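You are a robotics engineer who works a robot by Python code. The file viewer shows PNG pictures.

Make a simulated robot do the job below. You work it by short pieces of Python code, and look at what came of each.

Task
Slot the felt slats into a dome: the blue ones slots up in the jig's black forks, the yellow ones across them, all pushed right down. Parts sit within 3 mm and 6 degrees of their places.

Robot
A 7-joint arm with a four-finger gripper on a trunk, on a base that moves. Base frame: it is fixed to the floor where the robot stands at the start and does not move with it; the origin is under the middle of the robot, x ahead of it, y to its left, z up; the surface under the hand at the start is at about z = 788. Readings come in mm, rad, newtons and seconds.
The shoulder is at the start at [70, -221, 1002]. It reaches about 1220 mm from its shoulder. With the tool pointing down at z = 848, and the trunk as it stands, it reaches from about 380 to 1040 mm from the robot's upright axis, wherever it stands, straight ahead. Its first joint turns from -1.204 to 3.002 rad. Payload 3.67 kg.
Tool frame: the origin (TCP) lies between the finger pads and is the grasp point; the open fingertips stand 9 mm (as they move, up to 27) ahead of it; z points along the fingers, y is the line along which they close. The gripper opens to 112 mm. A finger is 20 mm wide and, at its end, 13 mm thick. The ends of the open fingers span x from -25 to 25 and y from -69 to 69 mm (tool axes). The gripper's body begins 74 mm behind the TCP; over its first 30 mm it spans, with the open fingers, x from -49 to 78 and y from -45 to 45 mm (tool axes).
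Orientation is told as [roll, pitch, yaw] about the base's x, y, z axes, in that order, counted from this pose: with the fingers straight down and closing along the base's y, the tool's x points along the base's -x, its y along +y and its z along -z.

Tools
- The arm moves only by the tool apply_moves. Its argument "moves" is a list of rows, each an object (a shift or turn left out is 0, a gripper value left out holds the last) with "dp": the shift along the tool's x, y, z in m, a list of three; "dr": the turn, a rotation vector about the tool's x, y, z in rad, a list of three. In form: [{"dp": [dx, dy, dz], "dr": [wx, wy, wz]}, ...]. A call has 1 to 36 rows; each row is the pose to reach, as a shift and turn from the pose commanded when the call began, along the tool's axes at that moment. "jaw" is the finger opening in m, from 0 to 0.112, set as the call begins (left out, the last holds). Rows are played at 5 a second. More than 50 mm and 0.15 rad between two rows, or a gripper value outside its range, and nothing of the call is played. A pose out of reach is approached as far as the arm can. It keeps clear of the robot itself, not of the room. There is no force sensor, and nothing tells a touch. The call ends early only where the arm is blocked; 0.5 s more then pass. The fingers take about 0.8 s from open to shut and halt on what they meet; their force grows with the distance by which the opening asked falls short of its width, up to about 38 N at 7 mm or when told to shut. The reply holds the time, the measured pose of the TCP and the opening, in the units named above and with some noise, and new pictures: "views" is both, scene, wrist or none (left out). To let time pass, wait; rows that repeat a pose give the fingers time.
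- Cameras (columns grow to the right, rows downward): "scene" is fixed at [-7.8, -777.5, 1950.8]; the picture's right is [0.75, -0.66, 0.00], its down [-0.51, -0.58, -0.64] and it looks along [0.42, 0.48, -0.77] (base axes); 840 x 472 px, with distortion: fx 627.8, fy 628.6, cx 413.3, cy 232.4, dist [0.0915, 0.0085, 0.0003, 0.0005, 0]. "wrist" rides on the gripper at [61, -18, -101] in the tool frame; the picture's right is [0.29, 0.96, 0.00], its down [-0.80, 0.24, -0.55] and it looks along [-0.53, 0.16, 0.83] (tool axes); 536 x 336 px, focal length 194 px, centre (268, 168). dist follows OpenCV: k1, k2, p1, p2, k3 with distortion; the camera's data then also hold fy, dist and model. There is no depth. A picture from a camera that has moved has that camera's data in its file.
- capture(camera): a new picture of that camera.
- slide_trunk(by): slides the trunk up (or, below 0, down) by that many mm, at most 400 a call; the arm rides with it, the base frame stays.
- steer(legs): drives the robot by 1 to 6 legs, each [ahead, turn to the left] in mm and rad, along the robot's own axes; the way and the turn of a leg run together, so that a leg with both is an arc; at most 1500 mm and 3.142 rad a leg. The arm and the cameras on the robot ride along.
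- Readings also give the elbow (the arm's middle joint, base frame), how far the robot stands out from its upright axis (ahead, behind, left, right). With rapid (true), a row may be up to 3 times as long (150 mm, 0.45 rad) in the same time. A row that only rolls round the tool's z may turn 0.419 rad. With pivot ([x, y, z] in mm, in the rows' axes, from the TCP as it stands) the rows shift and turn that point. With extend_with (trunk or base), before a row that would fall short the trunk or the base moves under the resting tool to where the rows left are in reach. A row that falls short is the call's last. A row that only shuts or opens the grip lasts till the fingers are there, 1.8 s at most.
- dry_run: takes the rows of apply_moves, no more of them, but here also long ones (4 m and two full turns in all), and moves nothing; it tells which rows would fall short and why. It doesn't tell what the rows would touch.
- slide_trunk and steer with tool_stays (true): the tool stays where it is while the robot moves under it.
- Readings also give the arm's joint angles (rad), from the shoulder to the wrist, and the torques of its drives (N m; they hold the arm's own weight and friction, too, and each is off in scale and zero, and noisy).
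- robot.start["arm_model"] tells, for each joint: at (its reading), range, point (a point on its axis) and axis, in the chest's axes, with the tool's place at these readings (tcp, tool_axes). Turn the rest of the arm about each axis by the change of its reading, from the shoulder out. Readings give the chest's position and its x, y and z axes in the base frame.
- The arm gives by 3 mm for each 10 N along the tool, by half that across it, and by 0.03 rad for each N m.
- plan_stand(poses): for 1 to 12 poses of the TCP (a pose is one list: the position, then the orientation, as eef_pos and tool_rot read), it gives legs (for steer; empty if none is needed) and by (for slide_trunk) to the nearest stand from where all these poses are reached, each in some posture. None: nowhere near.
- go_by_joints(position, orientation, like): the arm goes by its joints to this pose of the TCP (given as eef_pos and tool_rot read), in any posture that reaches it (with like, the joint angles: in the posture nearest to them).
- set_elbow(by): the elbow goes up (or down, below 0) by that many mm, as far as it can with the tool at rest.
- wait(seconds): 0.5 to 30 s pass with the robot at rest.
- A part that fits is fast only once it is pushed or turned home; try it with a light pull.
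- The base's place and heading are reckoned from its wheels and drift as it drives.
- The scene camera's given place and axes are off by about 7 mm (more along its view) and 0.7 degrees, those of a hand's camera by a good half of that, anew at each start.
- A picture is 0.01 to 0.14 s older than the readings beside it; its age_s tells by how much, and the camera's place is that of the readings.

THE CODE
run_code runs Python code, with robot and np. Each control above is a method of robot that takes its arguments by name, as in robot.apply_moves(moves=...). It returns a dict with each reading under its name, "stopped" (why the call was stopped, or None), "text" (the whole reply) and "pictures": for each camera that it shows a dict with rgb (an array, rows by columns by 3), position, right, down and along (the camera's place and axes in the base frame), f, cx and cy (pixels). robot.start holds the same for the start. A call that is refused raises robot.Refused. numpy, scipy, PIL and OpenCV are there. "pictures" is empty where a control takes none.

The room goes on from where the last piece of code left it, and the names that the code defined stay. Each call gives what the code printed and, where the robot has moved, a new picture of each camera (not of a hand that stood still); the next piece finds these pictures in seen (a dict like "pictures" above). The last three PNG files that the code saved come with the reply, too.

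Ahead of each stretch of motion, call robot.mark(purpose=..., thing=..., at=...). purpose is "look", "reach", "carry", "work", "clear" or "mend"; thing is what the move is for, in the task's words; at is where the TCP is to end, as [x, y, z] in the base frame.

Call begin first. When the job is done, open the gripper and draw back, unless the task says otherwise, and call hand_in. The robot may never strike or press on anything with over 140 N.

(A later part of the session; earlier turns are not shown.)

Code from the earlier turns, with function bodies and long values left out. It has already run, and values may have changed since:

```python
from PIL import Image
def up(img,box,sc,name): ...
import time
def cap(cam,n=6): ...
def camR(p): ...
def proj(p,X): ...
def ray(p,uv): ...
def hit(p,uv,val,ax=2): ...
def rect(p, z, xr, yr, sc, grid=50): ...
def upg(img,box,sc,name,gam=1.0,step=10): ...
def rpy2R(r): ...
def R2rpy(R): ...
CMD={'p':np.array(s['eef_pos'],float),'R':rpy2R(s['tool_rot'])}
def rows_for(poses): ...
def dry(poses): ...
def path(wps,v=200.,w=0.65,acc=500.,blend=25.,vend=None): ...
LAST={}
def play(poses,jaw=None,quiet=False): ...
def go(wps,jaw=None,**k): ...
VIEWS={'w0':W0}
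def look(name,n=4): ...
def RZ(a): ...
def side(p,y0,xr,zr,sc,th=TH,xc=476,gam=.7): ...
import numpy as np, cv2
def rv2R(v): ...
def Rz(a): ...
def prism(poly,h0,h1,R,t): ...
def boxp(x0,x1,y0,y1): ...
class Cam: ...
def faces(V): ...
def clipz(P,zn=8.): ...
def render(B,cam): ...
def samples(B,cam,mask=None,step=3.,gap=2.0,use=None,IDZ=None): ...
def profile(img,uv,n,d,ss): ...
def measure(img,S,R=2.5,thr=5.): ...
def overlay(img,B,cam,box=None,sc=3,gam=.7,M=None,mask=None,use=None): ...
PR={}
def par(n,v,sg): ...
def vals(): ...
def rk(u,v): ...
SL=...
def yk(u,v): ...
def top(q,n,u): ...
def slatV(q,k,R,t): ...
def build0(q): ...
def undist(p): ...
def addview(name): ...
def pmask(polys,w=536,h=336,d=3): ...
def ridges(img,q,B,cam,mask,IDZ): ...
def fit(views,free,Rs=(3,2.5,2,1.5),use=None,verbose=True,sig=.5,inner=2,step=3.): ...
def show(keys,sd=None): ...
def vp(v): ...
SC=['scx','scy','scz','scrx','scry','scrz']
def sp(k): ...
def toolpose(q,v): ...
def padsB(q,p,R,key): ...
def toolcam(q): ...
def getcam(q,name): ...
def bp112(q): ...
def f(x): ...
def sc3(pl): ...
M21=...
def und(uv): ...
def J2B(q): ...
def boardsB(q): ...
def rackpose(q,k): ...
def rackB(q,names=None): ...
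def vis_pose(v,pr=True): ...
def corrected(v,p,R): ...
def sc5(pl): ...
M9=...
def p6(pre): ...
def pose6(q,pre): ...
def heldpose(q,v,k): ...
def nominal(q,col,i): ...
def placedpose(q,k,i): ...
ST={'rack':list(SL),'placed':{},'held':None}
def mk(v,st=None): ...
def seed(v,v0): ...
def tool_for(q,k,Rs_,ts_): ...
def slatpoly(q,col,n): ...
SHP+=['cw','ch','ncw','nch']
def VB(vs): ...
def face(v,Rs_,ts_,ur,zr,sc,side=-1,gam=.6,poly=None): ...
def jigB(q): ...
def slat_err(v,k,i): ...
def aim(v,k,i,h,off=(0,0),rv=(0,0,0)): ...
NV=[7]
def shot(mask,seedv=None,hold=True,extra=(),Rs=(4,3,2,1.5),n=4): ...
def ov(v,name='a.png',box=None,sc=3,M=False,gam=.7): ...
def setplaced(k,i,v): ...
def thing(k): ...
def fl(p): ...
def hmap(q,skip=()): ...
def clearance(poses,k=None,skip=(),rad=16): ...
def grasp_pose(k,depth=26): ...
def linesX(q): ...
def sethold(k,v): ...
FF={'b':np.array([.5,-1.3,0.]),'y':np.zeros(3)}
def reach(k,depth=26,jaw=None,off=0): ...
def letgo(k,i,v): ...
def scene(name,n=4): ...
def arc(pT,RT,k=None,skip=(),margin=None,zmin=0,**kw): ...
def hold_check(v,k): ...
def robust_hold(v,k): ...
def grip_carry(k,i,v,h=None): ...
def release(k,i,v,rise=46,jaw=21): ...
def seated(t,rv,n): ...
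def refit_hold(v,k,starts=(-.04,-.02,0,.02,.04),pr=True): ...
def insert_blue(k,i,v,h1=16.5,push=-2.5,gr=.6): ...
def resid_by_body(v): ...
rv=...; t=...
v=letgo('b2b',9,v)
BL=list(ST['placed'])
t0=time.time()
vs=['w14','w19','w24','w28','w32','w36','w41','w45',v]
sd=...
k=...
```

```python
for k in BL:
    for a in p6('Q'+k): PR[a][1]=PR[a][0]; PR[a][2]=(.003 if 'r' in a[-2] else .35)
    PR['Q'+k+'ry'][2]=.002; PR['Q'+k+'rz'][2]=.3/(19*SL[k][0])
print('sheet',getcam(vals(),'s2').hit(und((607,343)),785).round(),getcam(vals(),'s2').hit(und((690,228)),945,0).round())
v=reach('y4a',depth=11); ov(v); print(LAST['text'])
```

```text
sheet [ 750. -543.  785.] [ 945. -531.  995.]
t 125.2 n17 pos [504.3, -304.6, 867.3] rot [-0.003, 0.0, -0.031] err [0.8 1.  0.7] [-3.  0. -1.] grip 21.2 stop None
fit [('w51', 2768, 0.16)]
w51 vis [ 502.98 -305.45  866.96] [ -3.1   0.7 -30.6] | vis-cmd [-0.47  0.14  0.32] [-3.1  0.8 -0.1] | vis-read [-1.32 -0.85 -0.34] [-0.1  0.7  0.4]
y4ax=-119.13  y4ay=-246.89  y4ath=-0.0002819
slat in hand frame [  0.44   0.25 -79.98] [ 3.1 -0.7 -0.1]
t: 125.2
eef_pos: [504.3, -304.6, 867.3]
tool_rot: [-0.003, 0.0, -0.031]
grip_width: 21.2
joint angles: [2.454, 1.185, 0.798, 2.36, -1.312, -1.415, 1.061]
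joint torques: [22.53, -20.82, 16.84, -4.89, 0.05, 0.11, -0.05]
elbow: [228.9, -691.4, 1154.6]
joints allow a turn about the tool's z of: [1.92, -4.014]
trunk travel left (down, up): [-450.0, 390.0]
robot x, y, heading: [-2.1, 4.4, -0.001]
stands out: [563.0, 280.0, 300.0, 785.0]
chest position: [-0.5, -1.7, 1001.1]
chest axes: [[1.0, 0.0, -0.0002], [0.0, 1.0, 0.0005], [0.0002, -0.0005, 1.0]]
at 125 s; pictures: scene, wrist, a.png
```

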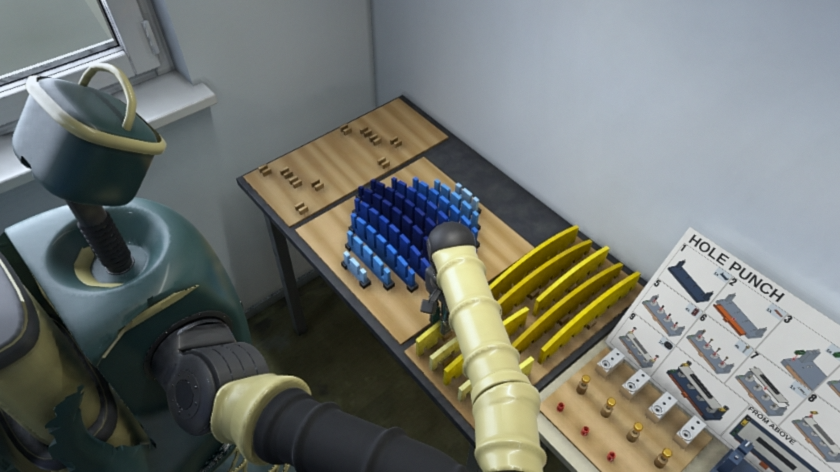

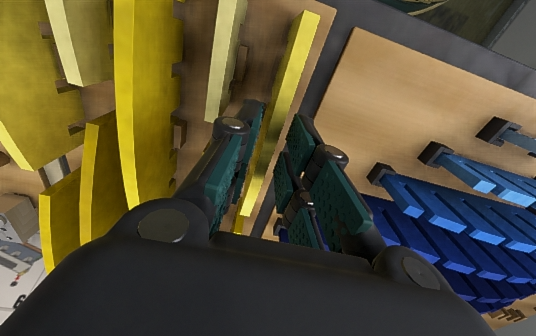

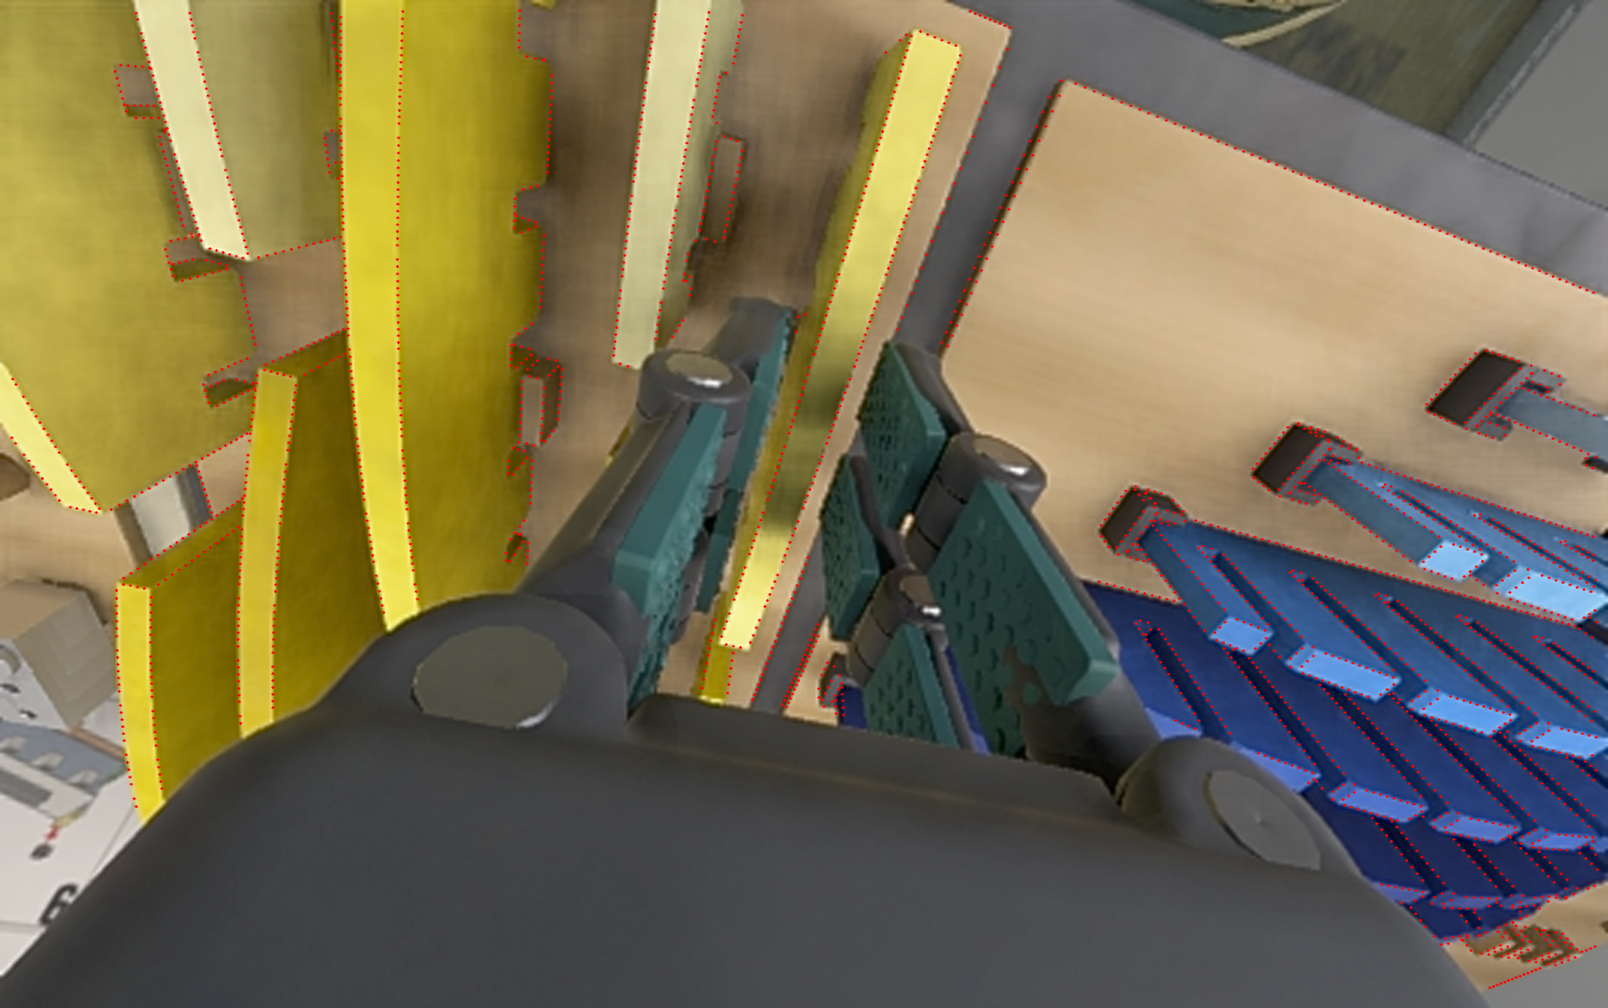

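```python
q=vals()
a=face(v,*rackpose(q,'y4b'),(-10,90),(-8,40),12,side=1,poly=slatpoly(q,'y',4),gam=.8); b=face(v,*rackpose(q,'y6a'),(-110,-10),(-8,40),12,side=1,poly=slatpoly(q,'y',6),gam=.8)
Image.fromarray(np.vstack([a,b])).save('b.png')
def grip_carry_y(k,i,v):
    sethold(k,v); n=SL[k][0]
    robot.mark(purpose='reach',thing=thing(k),at=fl(CMD['p'])); r=play([(CMD['p'],CMD['R'])],jaw=0)
    assert 6<r['grip_width']<11
    q=vals(); Rn,tn=nominal(q,'y',i); pT,RT=tool_for(q,k,Rn,tn); h=float(top(q,n,0))+11+n*.3
    robot.mark(purpose='carry',thing=thing(k),at=fl(pT+[0,0,16]))
    pH=pT+[0,0,h]-FF['y']
    for z in np.arange(pH[2]+20,1100,5):
        ps=path([(np.r_[CMD['p'][:2],z],CMD['R']),(np.r_[pH[:2],z],RT),(pH,RT)],blend=32,vend=200,v=170)
        c=np.array(clearance(ps,k,rad=22)); far=np.array([np.linalg.norm(p[:2]-pH[:2])>8 for p,R in ps])
        if c[far].min()>=24: break
    t=dry(ps); print(len(ps),'top',z.round(),t,c); assert t.startswith('every row')
    play(ps); v=shot(M9,hold=False); robust_hold(v,k); slat_err(v,k,i); return v
v=grip_carry_y('y4a',1,v); ov(v); ov(v,'c.png',box=(225,0,345,245),sc=6,M=True,gam=.8);
```

```text
t 125.7 n1 pos [503.8, -305.2, 866.2] rot [-0.001, 0.0, -0.031] err [ 0.3  0.4 -0.4] [-1.  0. -1.] grip 9.2 stop None
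11 top 963.0 every row is in reach [999 999 999  35  41  44  37  30  22  11   7]
t 128.3 n11 pos [625.5, -195.1, 942.4] rot [-0.001, 0.0, -0.031] err [-0.   0.1 -0.5] [-1. -1. -3.] grip 9.2 stop None
fit [('w52', 3648, 0.16)]
w52 vis [ 625.02 -195.4   942.94] [ -2.5   1.4 -31.3] | vis-cmd [-0.51 -0.17  0.  ] [-2.4  0.8 -2.8] | vis-read [-0.48 -0.3   0.54] [-1.4  1.4 -0.3]
fit [('w52', 3636, 0.15)]
Hy4ax=1.046(0.2)  Hy4ay=-0.182(0.3)  Hy4az=-79.09(0.3)  Hy4arx=-0.004834(0.004)  Hy4ary=-0.002833(0.005)  Hy4arz=-0.001015(0.001)
score 0.87 prior [  0.4418   0.     -79.9822   0.      -0.0007  -0.002 ]
slat in target frame: along 0.05 across -0.56 up 76.96 | roll -7.3 pitch -1.4 yaw -1.8 mrad | ends across -0.42 -0.70, ends up 76.9 77.1
at 128 s; pictures: scene, wrist, b.png, a.png, c.png
```

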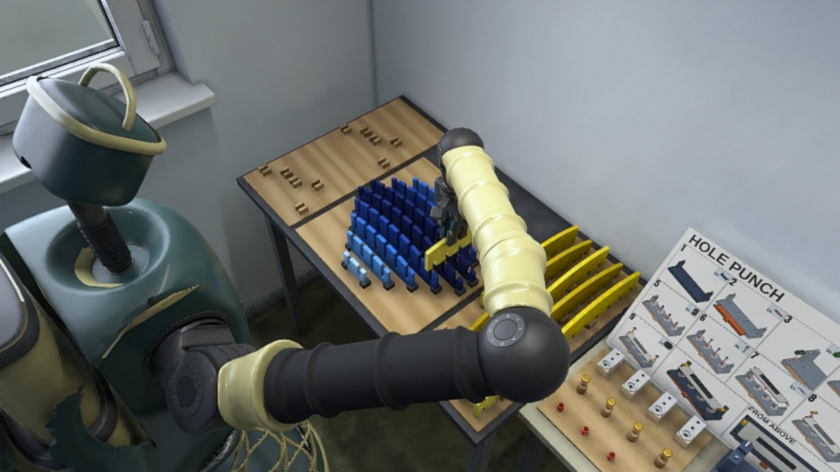

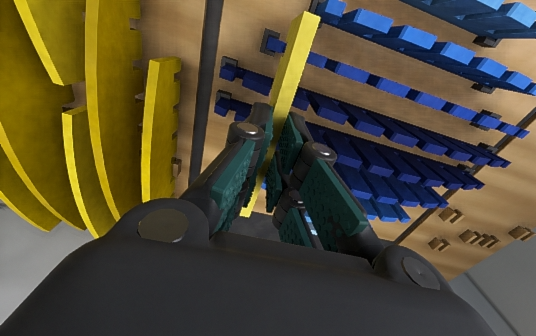

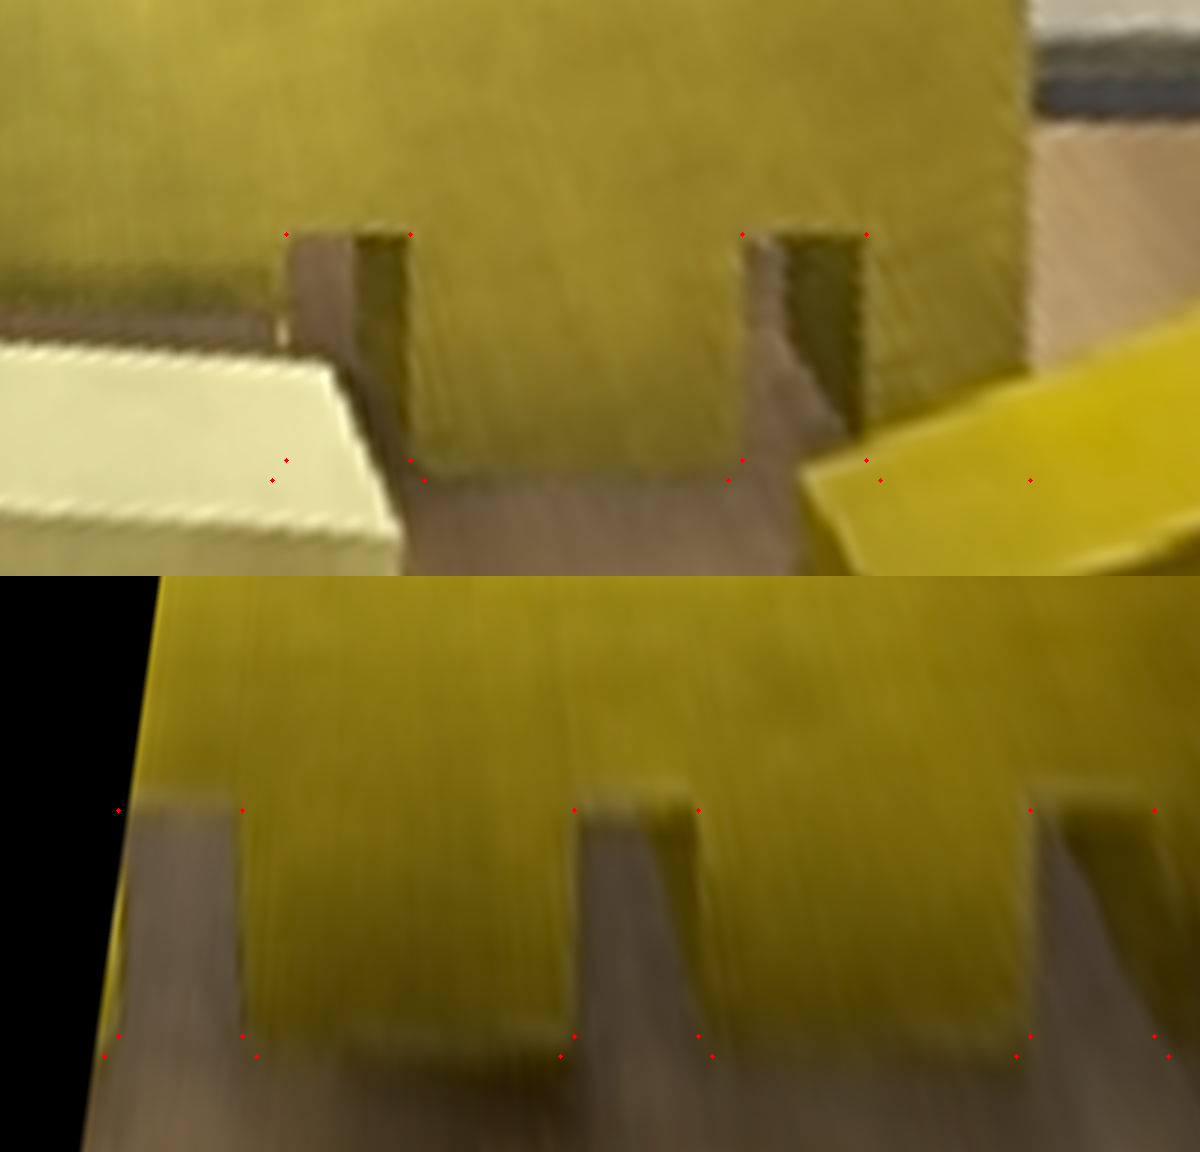

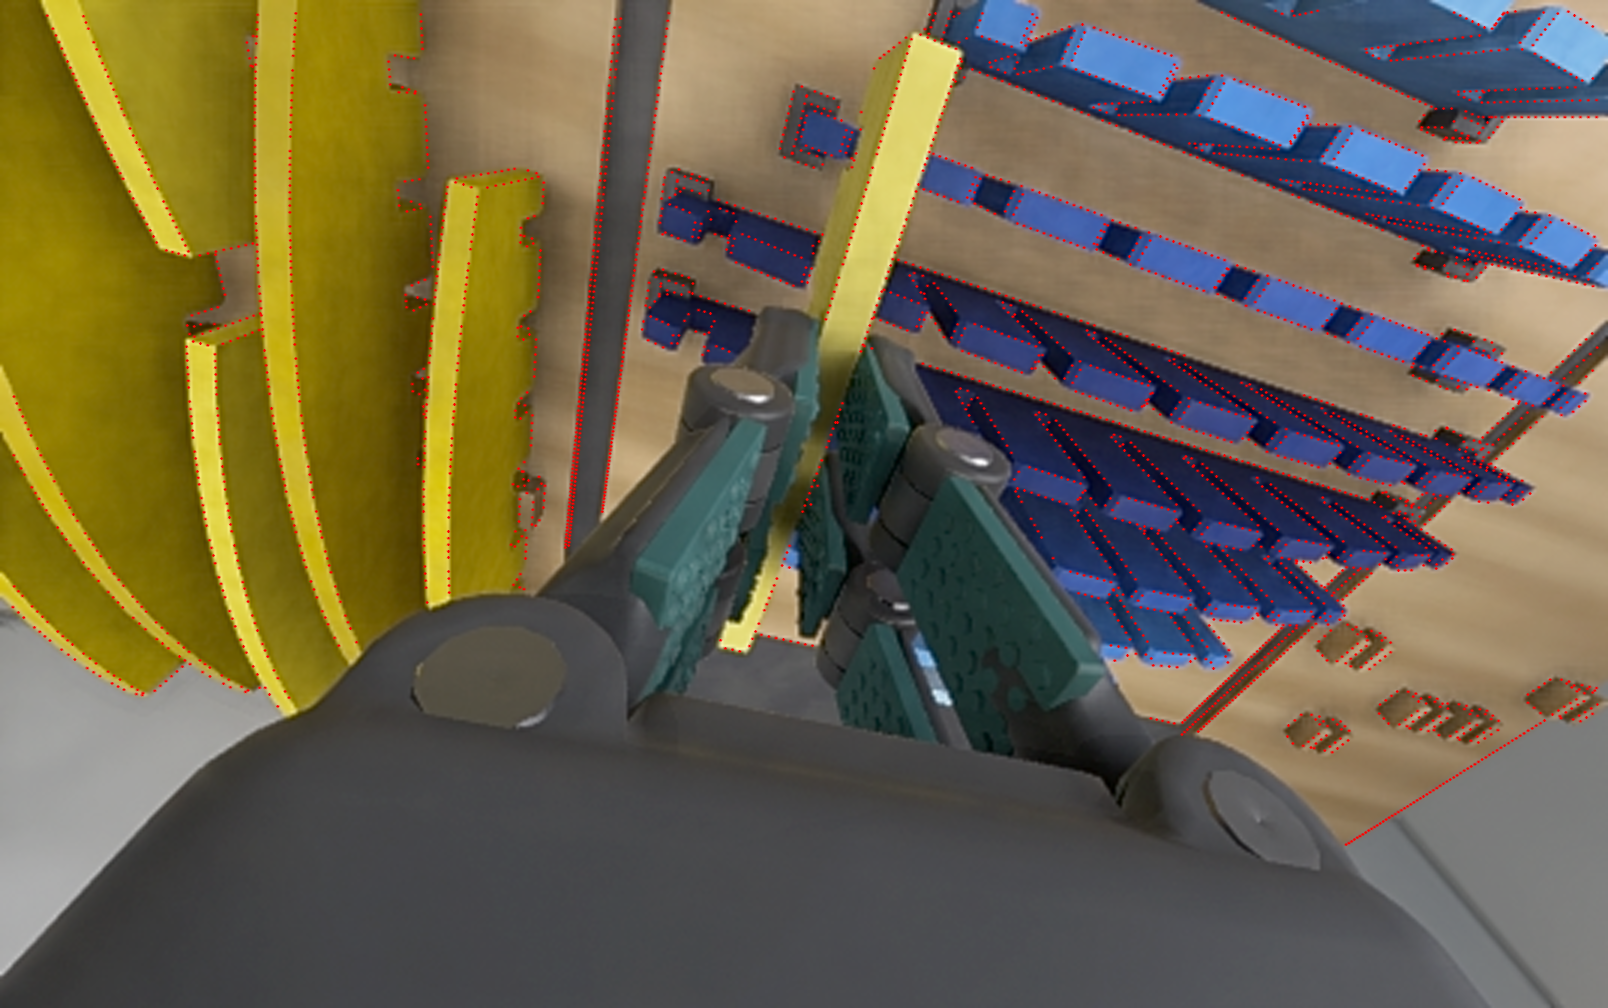

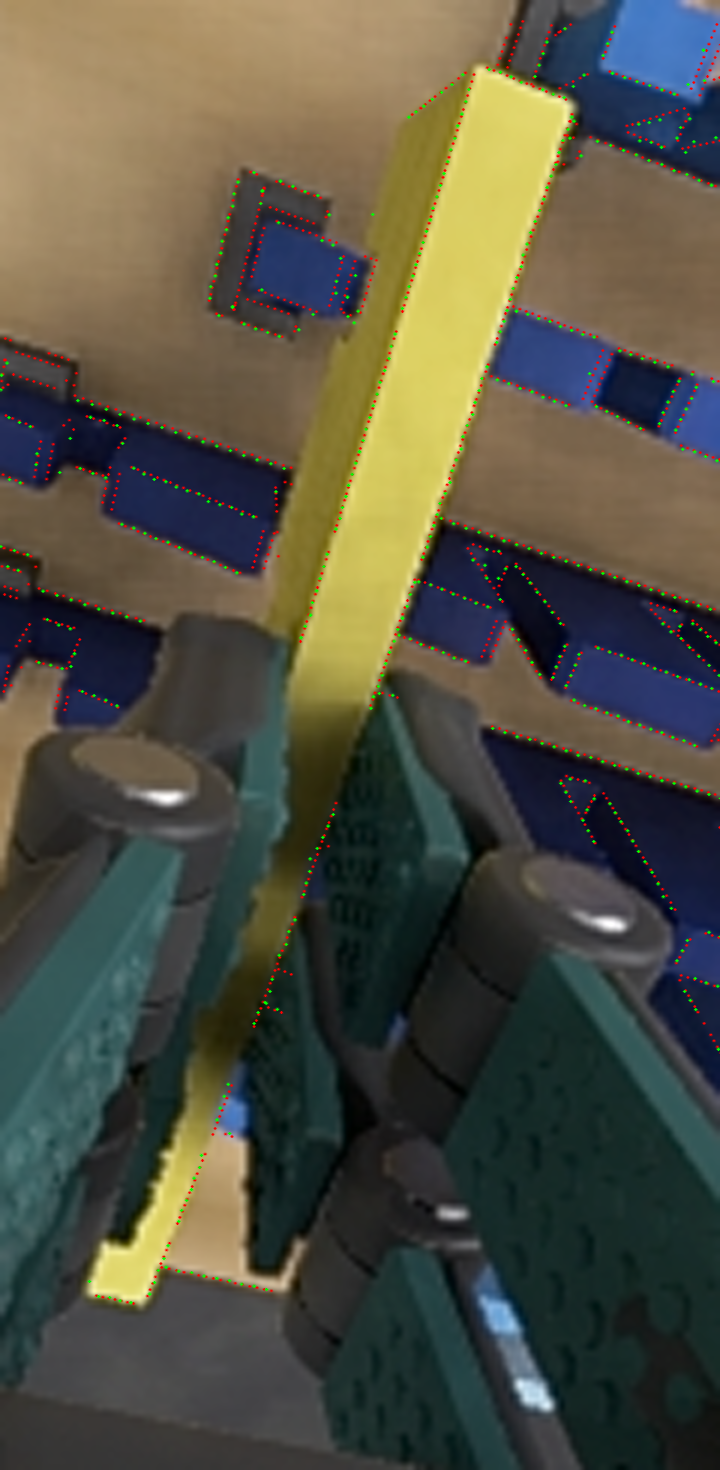

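```python
src2=open('vis.py').read()
src2=src2.replace("E=[(i,(i+1)%n,0,2+i)","G=list(range(len(F)))\n        for fi in range(3,len(F)):\n            if N[fi]@N[fi-1]>0.96: G[fi]=G[fi-1]\n        E=[(i,(i+1)%n,0,2+i)")
src2=src2.replace("out.append((o+a,o+b,t,bi,int(fr[f1]!=fr[f2])))","out.append((o+a,o+b,t,bi,int(fr[f1]!=fr[f2]),bi*1000+G[f1] if (fr[f1] and f1<2 and not fr[f2] and N[f2][2]<-.9) else -7))")
src2=src2.replace("ok&=(l1!=r1)&(l1==l2)&(r1==r2)&(((l1//1000==bi)&(abs(zl-z)<tol))|((r1//1000==bi)&(abs(zr-z)<tol)))&(np.minimum(zl,zr)>z-tol)",
 "g=A[:,5].astype(int); gz=((l1==g)&(r1//1000!=bi)&(zl>z-18)&(zl<z+2))|((r1==g)&(l1//1000!=bi)&(zr>z-18)&(zr<z+2))\n    ok&=(l1!=r1)&(l1==l2)&(r1==r2)&(gz|((((l1//1000==bi)&(abs(zl-z)<tol))|((r1//1000==bi)&(abs(zr-z)<tol)))&(np.minimum(zl,zr)>z-tol)))")
exec(src2)
def armmask(cam,r):
    m=np.zeros((472,840),np.uint8); tcp=np.array(r['eef_pos']); R=rpy2R(r['tool_rot']); wr=tcp-R[:,2]*221; el=np.array(r['elbow']); sh=np.array([70,-221,1002.])
    segs=[(sh,el,80,80),(el,wr,80,62),(wr,tcp-R[:,2]*90,60,66),(tcp-R[:,2]*90,tcp-R[:,2]*20,55,40),(tcp-R[:,2]*20,tcp+R[:,2]*8,40,33),(tcp+R@[61,-18,-110],tcp+R@[70,-18,-120],36,36)]
    for a,b,r0,r1 in segs:
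        for t in np.linspace(0,1,30):
            X=a+(b-a)*t; c=cam.c(X); u=cam.p(X); cv2.circle(m,(int(u[0]),int(u[1])),int((r0+(r1-r0)*t)*cam.f/c[2]*1.04+2),1,-1)
    return m
NSC=[4]
def scene(vw=None,n=6):
    name='s%d'%NSC[0]; NSC[0]+=1; VIEWS[name]=cap('scene',n); addview(name); st={'rack':list(ST['rack']),'placed':dict(ST['placed']),'held':ST['held']}
    VIEWS[name]['mask']=armmask(getcam(vals(),name),LAST)
    if vw: VIEWS[name]['bf']=VIEWS[vw]['bf']
    else: st['held']=None; mk(name,st)
    return name
k='y4a'; sv=scene(v)
sd=fit(VB([sv]),SC,Rs=(1.5,1.5),use=lambda n:n!=k); show(SC,sd)
sd=fit(VB([v]),vp(v)+p6('H'+k),Rs=(1.5,1.5),step=2); show(p6('H'+k),sd); slat_err(v,k,1)
sd=fit(VB([v,sv]),vp(v)+p6('H'+k),Rs=(1.5,1.5),step=2); show(p6('H'+k),sd); slat_err(v,k,1)
ov(v,'c.png',box=(225,0,345,245),sc=6,M=True,gam=.8); ov(sv,'a.png',box=(330,160,510,310),sc=8);
```

```text
fit [('s4', 822, 0.15)]
scx=-5.389(1)  scy=-7.473(0.7)  scz=-0.5224(1)  scrx=-0.01007(0.0007)  scry=-0.004073(0.0007)  scrz=0.003638(0.0004)
fit [('w52', 3722, 0.15)]
Hy4ax=1.163(0.2)  Hy4ay=-0.4433(0.1)  Hy4az=-79.21(0.3)  Hy4arx=-0.009384(0.002)  Hy4ary=-0.00552(0.005)  Hy4arz=-0.001495(0.001)
slat in target frame: along 0.16 across -0.82 up 76.84 | roll -11.9 pitch -4.1 yaw -2.3 mrad | ends across -0.65 -1.00, ends up 76.5 77.2
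fit [('w52', 3724, 0.15), ('s4', 1277, 0.15)]
Hy4ax=1.249(0.2)  Hy4ay=-0.4582(0.1)  Hy4az=-79.39(0.3)  Hy4arx=-0.01009(0.002)  Hy4ary=-0.008108(0.004)  Hy4arz=-0.001827(0.001)
slat in target frame: along 0.25 across -0.84 up 76.65 | roll -12.6 pitch -6.7 yaw -2.6 mrad | ends across -0.64 -1.04, ends up 76.1 77.2
at 128 s; pictures: c.png, a.png
```

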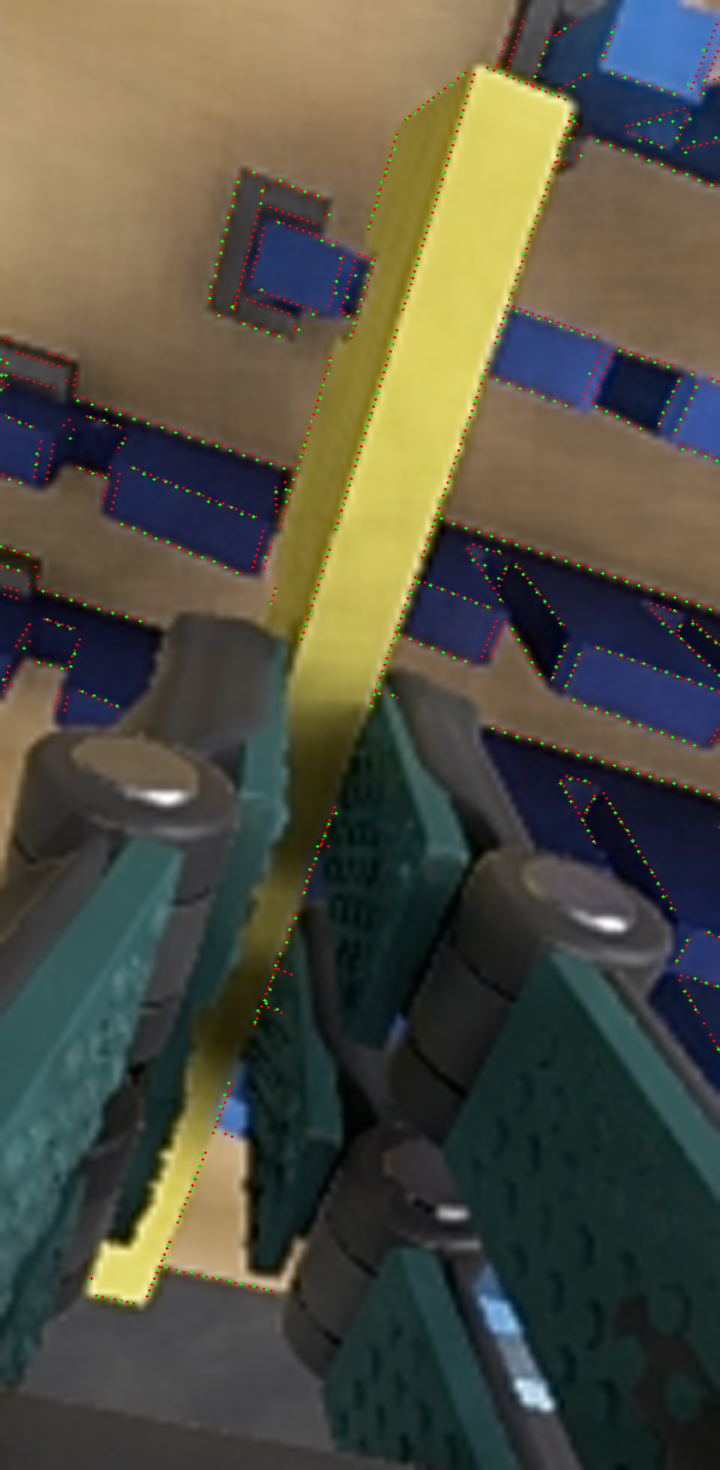

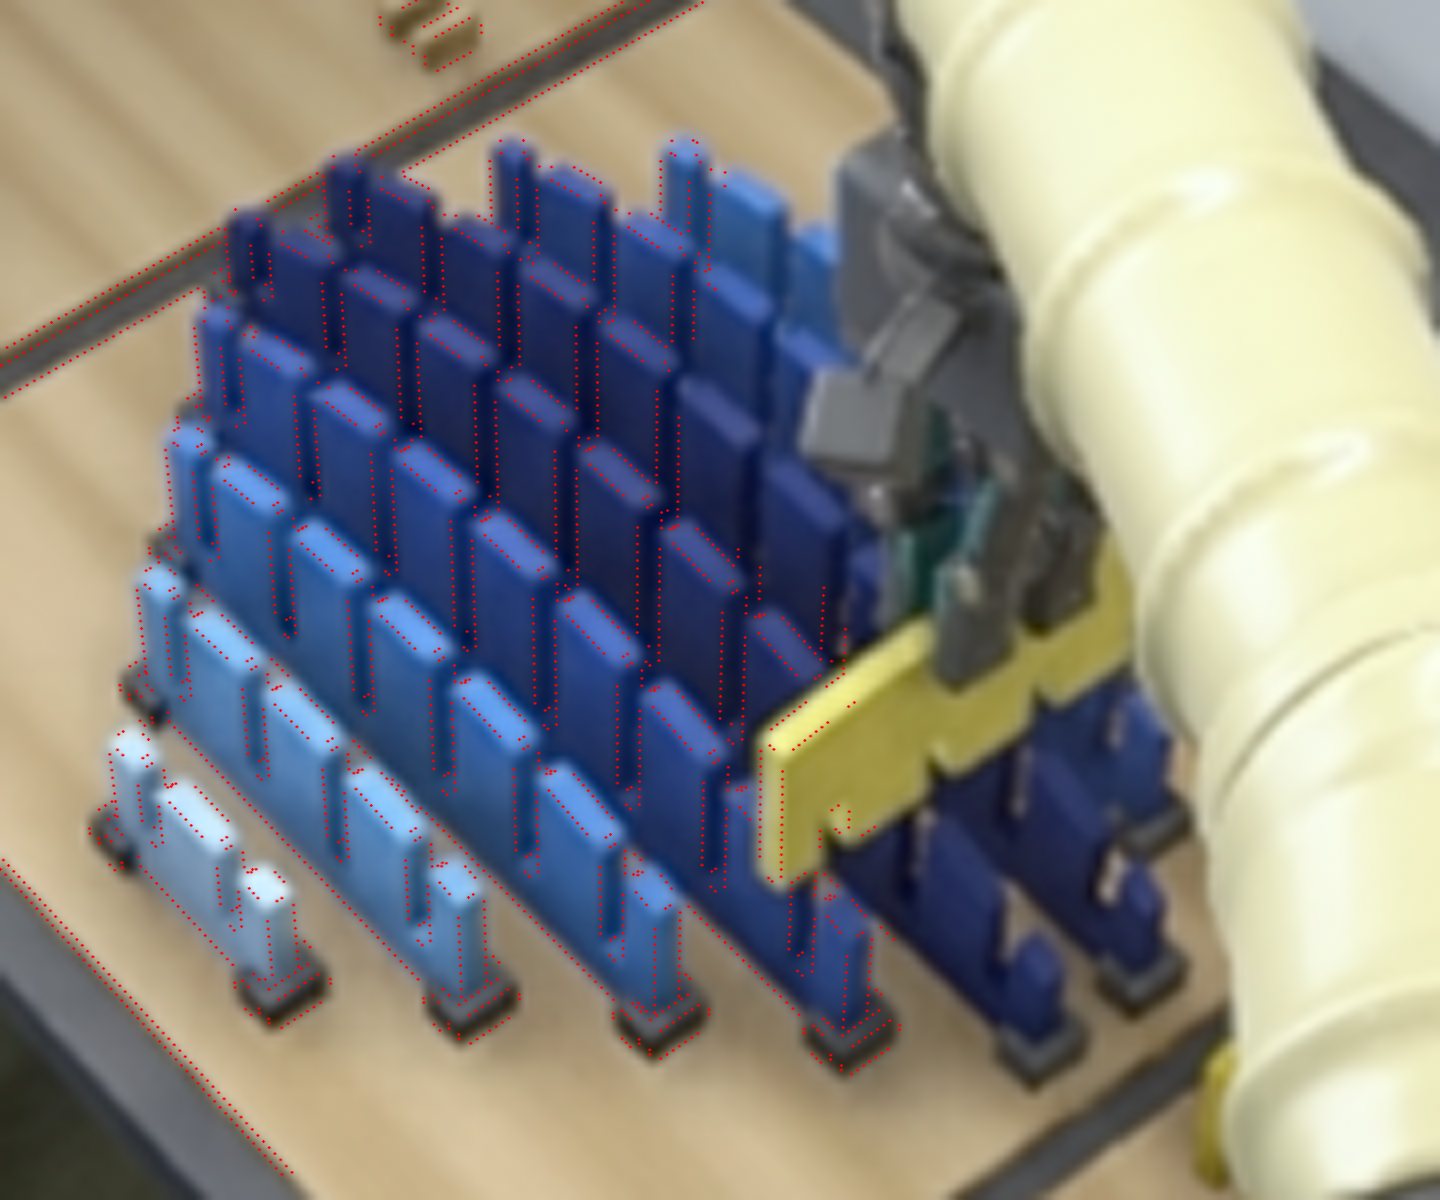

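```python
YOFF=(-.25,.17)
def slide_y(k,i,v,h_end,gr=.7,speed=60):
    t,rv=slat_err(v,k,i); keepr=np.clip(rv*(1-gr),-.0015,.0015); n=SL[k][0]; q=vals()
    h1=min(t[2]-1,float(top(q,n,0))+5+n*.1); a=aim(v,k,i,h1,YOFF,keepr); b=aim(v,k,i,h_end,YOFF,keepr)
    robot.mark(purpose='carry',thing=thing(k),at=fl(b[0]))
    keep=dict(CMD); CMD['p'],CMD['R']=a; ps=path([b],v=speed,acc=250); CMD.update(keep)
    play([a]+ps); v=shot(M9); t,rv=slat_err(v,k,i); print(LAST['joint torques']); return v,t,rv
v,t,rv=slide_y('y4a',1,v,24); ov(v); sv=scene(v); ov(sv,'b.png',box=(330,160,510,310),sc=8);
```

```text
slat in target frame: along 0.25 across -0.84 up 76.65 | roll -12.6 pitch -6.7 yaw -2.6 mrad | ends across -0.64 -1.04, ends up 76.1 77.2
t 130.0 n6 pos [625.6, -195.3, 889.3] rot [0.011, 0.001, -0.031] err [ 0.2 -0.2 -1. ] [-0. -5. -4.] grip 9.2 stop None
fit [('w53', 3737, 0.18)]
w53 vis [ 624.2  -195.03  890.79] [ 10.5   2.6 -31.2] | vis-cmd [-1.24  0.07  0.49] [-0.7 -3.3 -4.6] | vis-read [-1.4   0.27  1.49] [-0.5  1.6 -0.2]
Hy4ax=1.083(0.2)  Hy4ay=-0.4162(0.1)  Hy4az=-79.16(0.3)  Hy4arx=-0.008987(0.002)  Hy4ary=-0.003139(0.005)  Hy4arz=-0.001091(0.001)
slat in target frame: along -0.84 across 0.57 up 24.73 | roll 1.5 pitch -0.6 yaw -1.8 mrad | ends across 0.71 0.43, ends up 24.7 24.8
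[32.86, -11.22, 17.33, -7.16, 0.08, -0.1, -0.05]
at 130 s; pictures: scene, wrist, a.png, b.png
```

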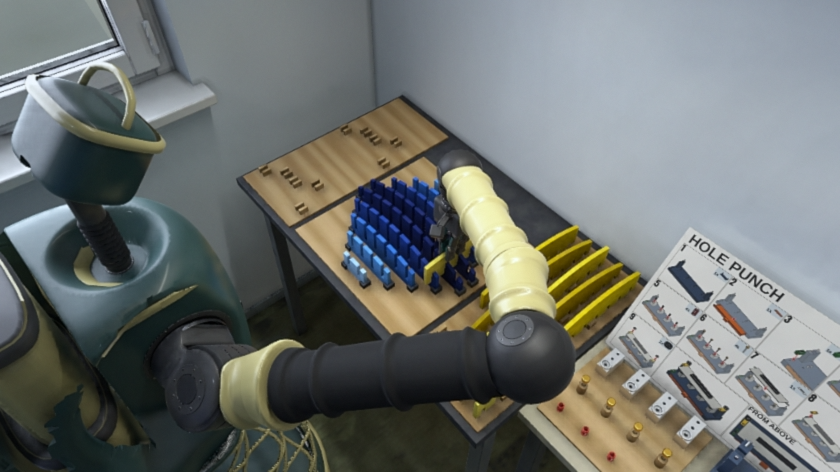

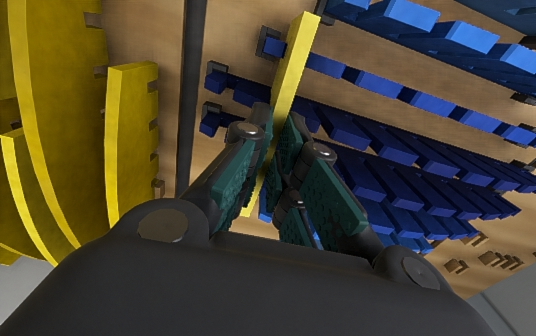

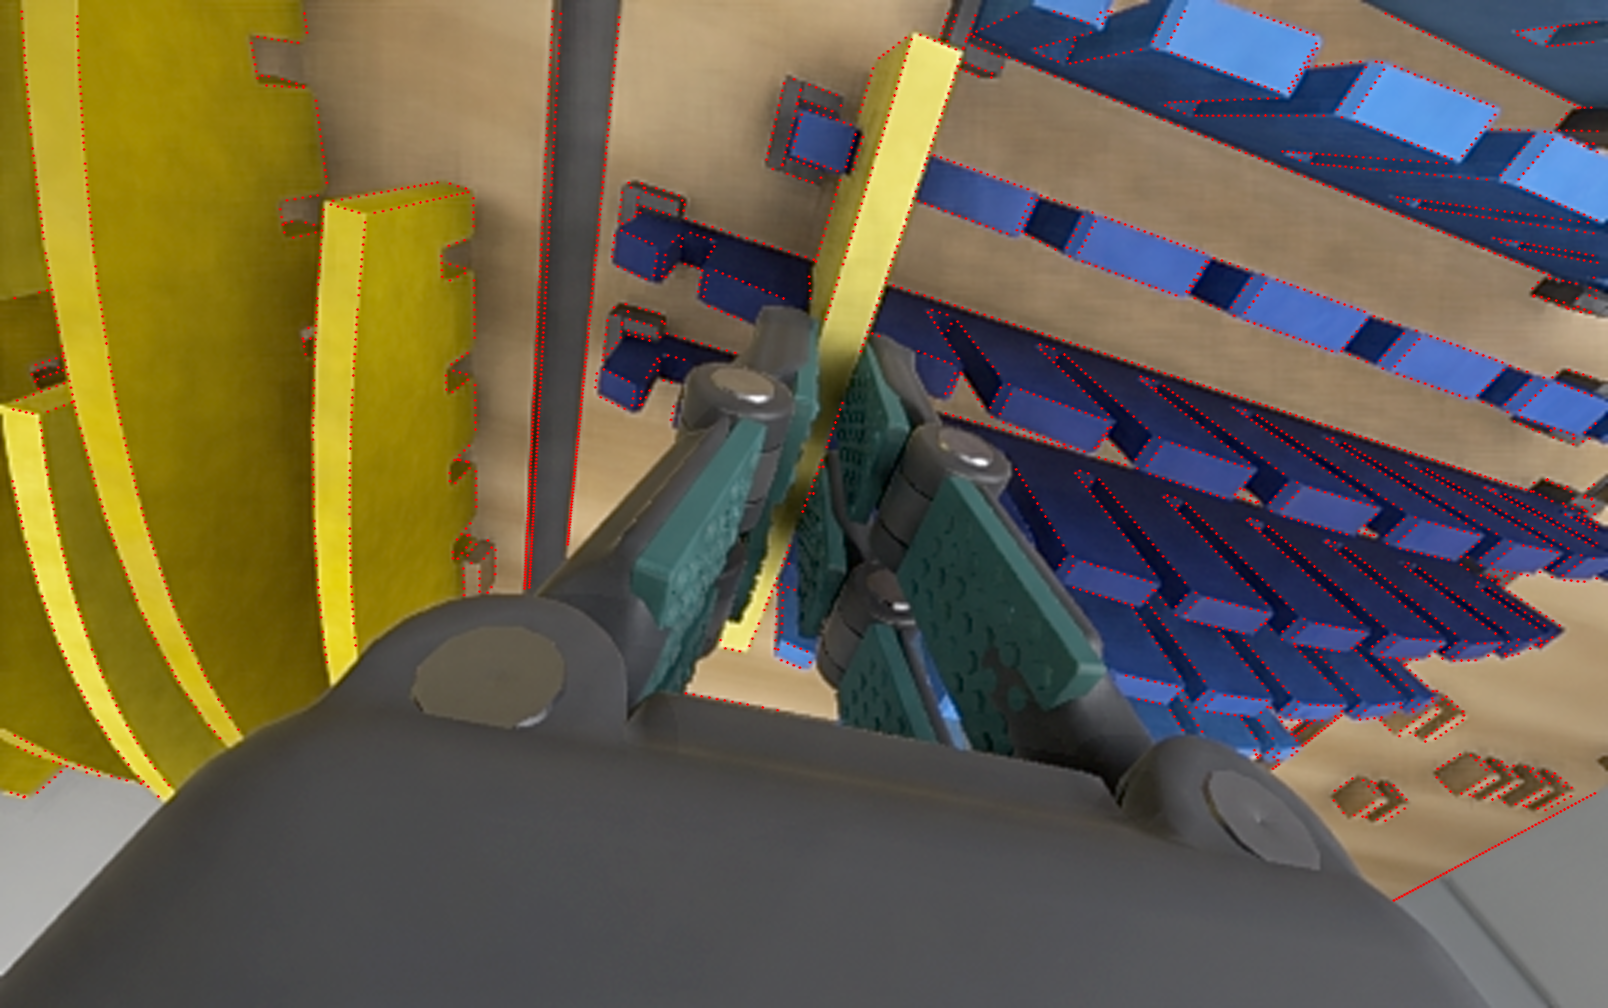

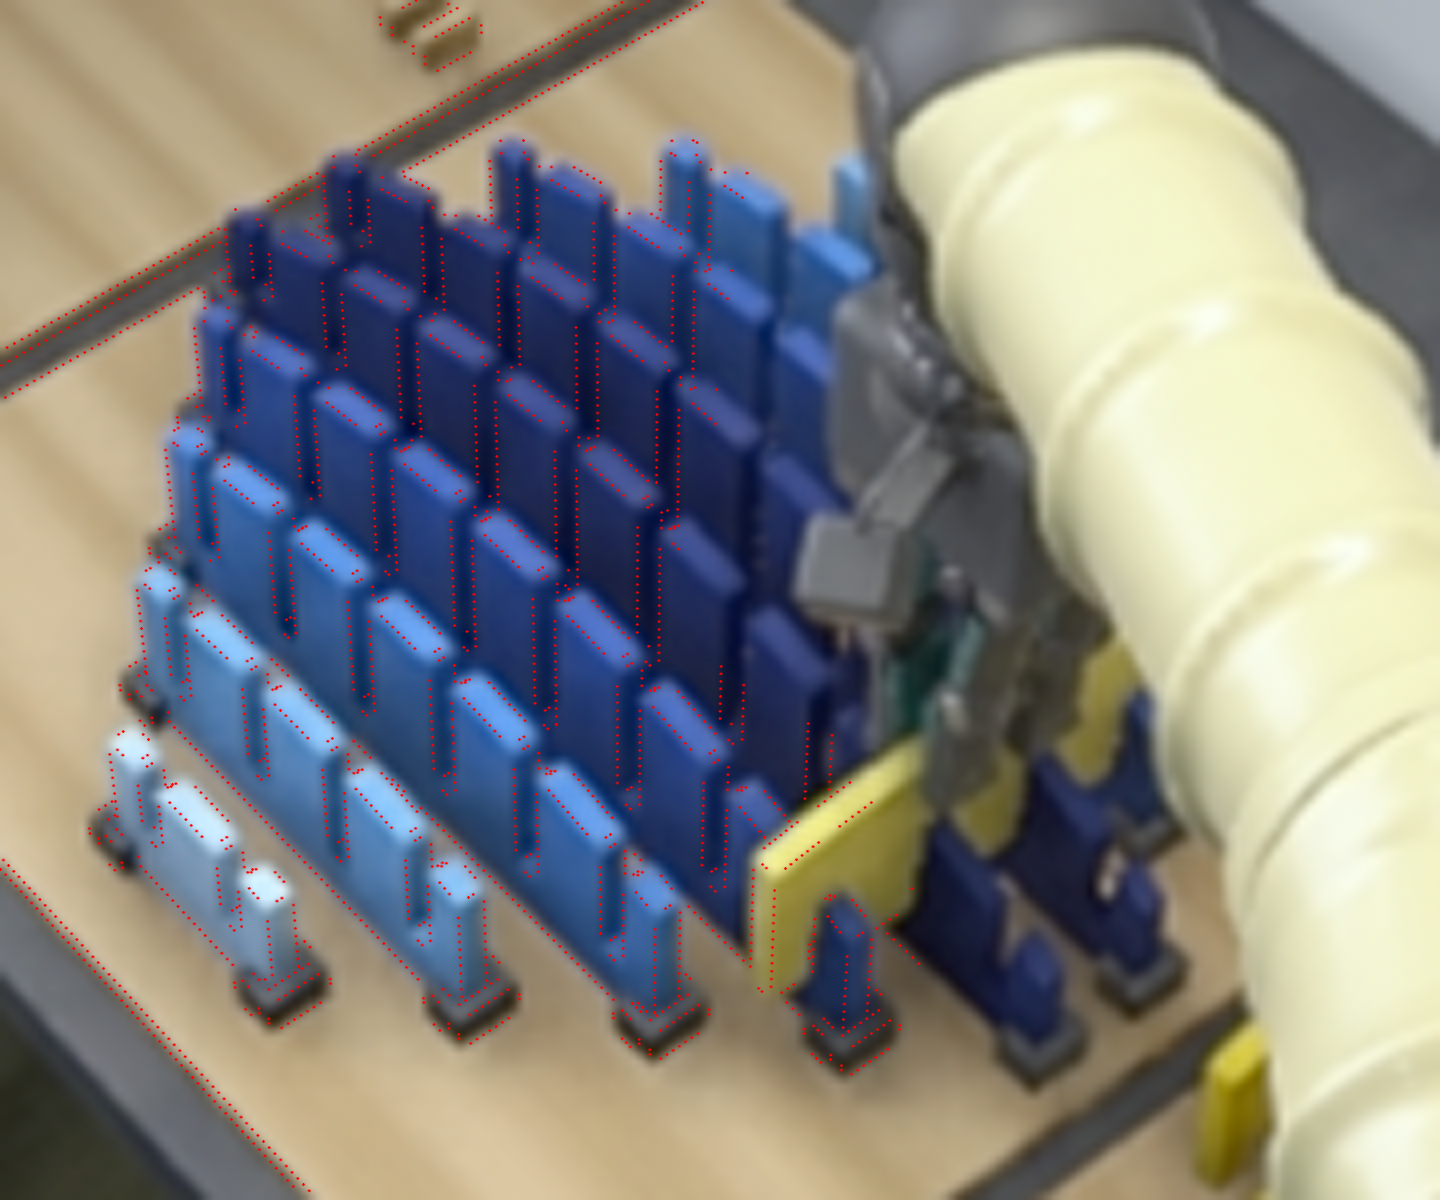

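```python
def h_release(k,jaw=15,margin=.8):
    q=vals(); n=SL[k][0]; d=(5.5-n/2)*38; y=max(0,d-jaw/2-13.3)
    return float(top(q,10,y))+.45+.2+margin+27+q['H'+k+'z']
k='y4a'; hr=h_release(k); print(hr)
t,rv=slat_err(v,k,1)
r=go([aim(v,k,1,hr,YOFF,np.clip(rv*.5,-.0015,.0015))],v=30)
v=shot(M9); slat_err(v,k,1)
def setplaced_y(k,i,v):
    t,rv=slat_err(v,k,i)
    for n,val,mu,sg in zip(p6('Q'+k),[t[0],t[1],t[2],0,0,rv[2]],[0,0,5,0,0,0],[1,.7,15,.01,.04,.6/(19*SL[k][0])]): par(n,mu,sg); PR[n][0]=float(val)
    ST['held']=None; ST['placed'][k]=i
def release_y(k,i,v,jaw=15):
    q=vals(); pv,Rv=toolpose(q,v); setplaced_y(k,i,v); depth=27+q['H'+k+'z']+float(top(q,SL[k][0],0))
    p0=CMD['p'].copy(); p0[2]=max(p0[2],pv[2]-.5); R=CMD['R']; keep=dict(CMD); CMD['p']=p0
    ps=path([(p0+[0,0,depth+4],R)],v=80); CMD.update(keep)
    robot.mark(purpose='clear',thing=thing(k),at=fl(ps[-1][0]))
    return play([(p0,R),(p0,R)]+ps,jaw=jaw)
M15=cv2.bitwise_or(M9,M21)
def fit_placed_y(v,k,hs=(0.5,4,8,12,16,19),sv=None):
    ks=p6('Q'+k); base=[PR[a][0] for a in ks]; best=None; vs=[v]+([sv] if sv else [])
    for h in hs:
        for a,b in zip(ks,base): PR[a][0]=b
        PR[ks[2]][0]=h; PR[ks[4]][0]=0
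        sd=fit(VB(vs),ks,Rs=(2.5,1.5),use=lambda n:n==k,step=2,verbose=False); r=np.concatenate([VIEWS[x]['M']['r'] for x in vs]); score=np.sum(np.exp(-(r/.4)**2))/len(r)
        print('  start',h,'score %.2f n %d'%(score,len(r)),np.round([PR[a][0] for a in ks],3))
        if best is None or score>best[0]: best=(score,[PR[a][0] for a in ks],sd)
    for a,b in zip(ks,best[1]): PR[a][0]=b
    show(ks,best[2]); L=19*SL[k][0]; z,ry=best[1][2],best[1][4]; print('ends up %.1f %.1f'%(z+L*ry,z-L*ry)); return z,ry
def shot2(mask,k,n=4):
    v='w%d'%NV[0]; NV[0]+=1; look(v,n); addview(v); VIEWS[v]['mask']=mask; bf=mk(v)
    for a in vp(v): PR[a][2]*=2.5
    fit([(v,bf)],vp(v),Rs=(4,3,2,1.5),use=lambda n:n!=k); vis_pose(v); return v
release_y(k,1,v)
v=shot2(M15,k); sv=scene(v); fit_placed_y(v,k,sv=sv); ov(v); ov(sv,'b.png',box=(330,160,510,310),sc=8);
```

```text
18.745943043090335
slat in target frame: along -0.84 across 0.57 up 24.73 | roll 1.5 pitch -0.6 yaw -1.8 mrad | ends across 0.71 0.43, ends up 24.7 24.8
t 130.8 n2 pos [626.5, -194.9, 882.9] rot [0.011, 0.001, -0.031] err [ 0.5  0.6 -1.4] [ 1. -5. -5.] grip 9.2 stop None
fit [('w54', 3688, 0.19)]
w54 vis [ 625.26 -195.63  884.91] [  9.6   2.5 -31.5] | vis-cmd [-0.78 -0.17  0.59] [-0.9 -3.7 -5.8] | vis-read [-1.24 -0.73  2.01] [-1.4  1.5 -0.4]
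Hy4ax=1.07(0.2)  Hy4ay=-0.3895(0.1)  Hy4az=-79.15(0.3)  Hy4arx=-0.008586(0.002)  Hy4ary=-0.00228(0.005)  Hy4arz=-0.0008726(0.001)
slat in target frame: along 0.23 across -0.04 up 18.86 | roll 1.0 pitch 0.2 yaw -1.9 mrad | ends across 0.11 -0.18, ends up 18.9 18.8
slat in target frame: along 0.23 across -0.04 up 18.86 | roll 1.0 pitch 0.2 yaw -1.9 mrad | ends across 0.11 -0.18, ends up 18.9 18.8
t 132.4 n4 pos [626.4, -194.9, 899.3] rot [0.01, 0.002, -0.022] err [ 0.4  0.6 -0.8] [-0. -4.  4.] grip 15.4 stop None
fit [('w55', 2303, 0.18)]
w55 vis [ 625.03 -196.29  900.04] [ 10.6   2.3 -22.6] | vis-cmd [-1.01 -0.83 -0.08] [ 0.2 -3.9  3.1] | vis-read [-1.37 -1.39  0.74] [ 0.6  0.3 -0.6]
  start 0.5 score 0.88 n 146 [ 0.07   0.291  1.421 -0.001 -0.001  0.001]
  start 4 score 0.88 n 146 [ 0.032  0.301  1.435 -0.001 -0.001  0.001]
  start 8 score 0.89 n 147 [ 0.039  0.301  1.425 -0.001 -0.001  0.001]
  start 12 score 0.88 n 144 [ 0.065  0.291  1.37  -0.001 -0.002  0.001]
  start 16 score 0.60 n 165 [-0.976 -1.033 14.281  0.009  0.032 -0.005]
  start 19 score 0.71 n 144 [ 1.017 -0.954 20.925  0.011  0.007  0.004]
Qy4ax=0.039(0.4)  Qy4ay=0.3009(0.2)  Qy4az=1.425(0.9)  Qy4arx=-0.0008141(0.002)  Qy4ary=-0.0008571(0.008)  Qy4arz=0.0007686(0.002)
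ends up 1.4 1.5
at 132 s; pictures: scene, wrist, a.png, b.png
```

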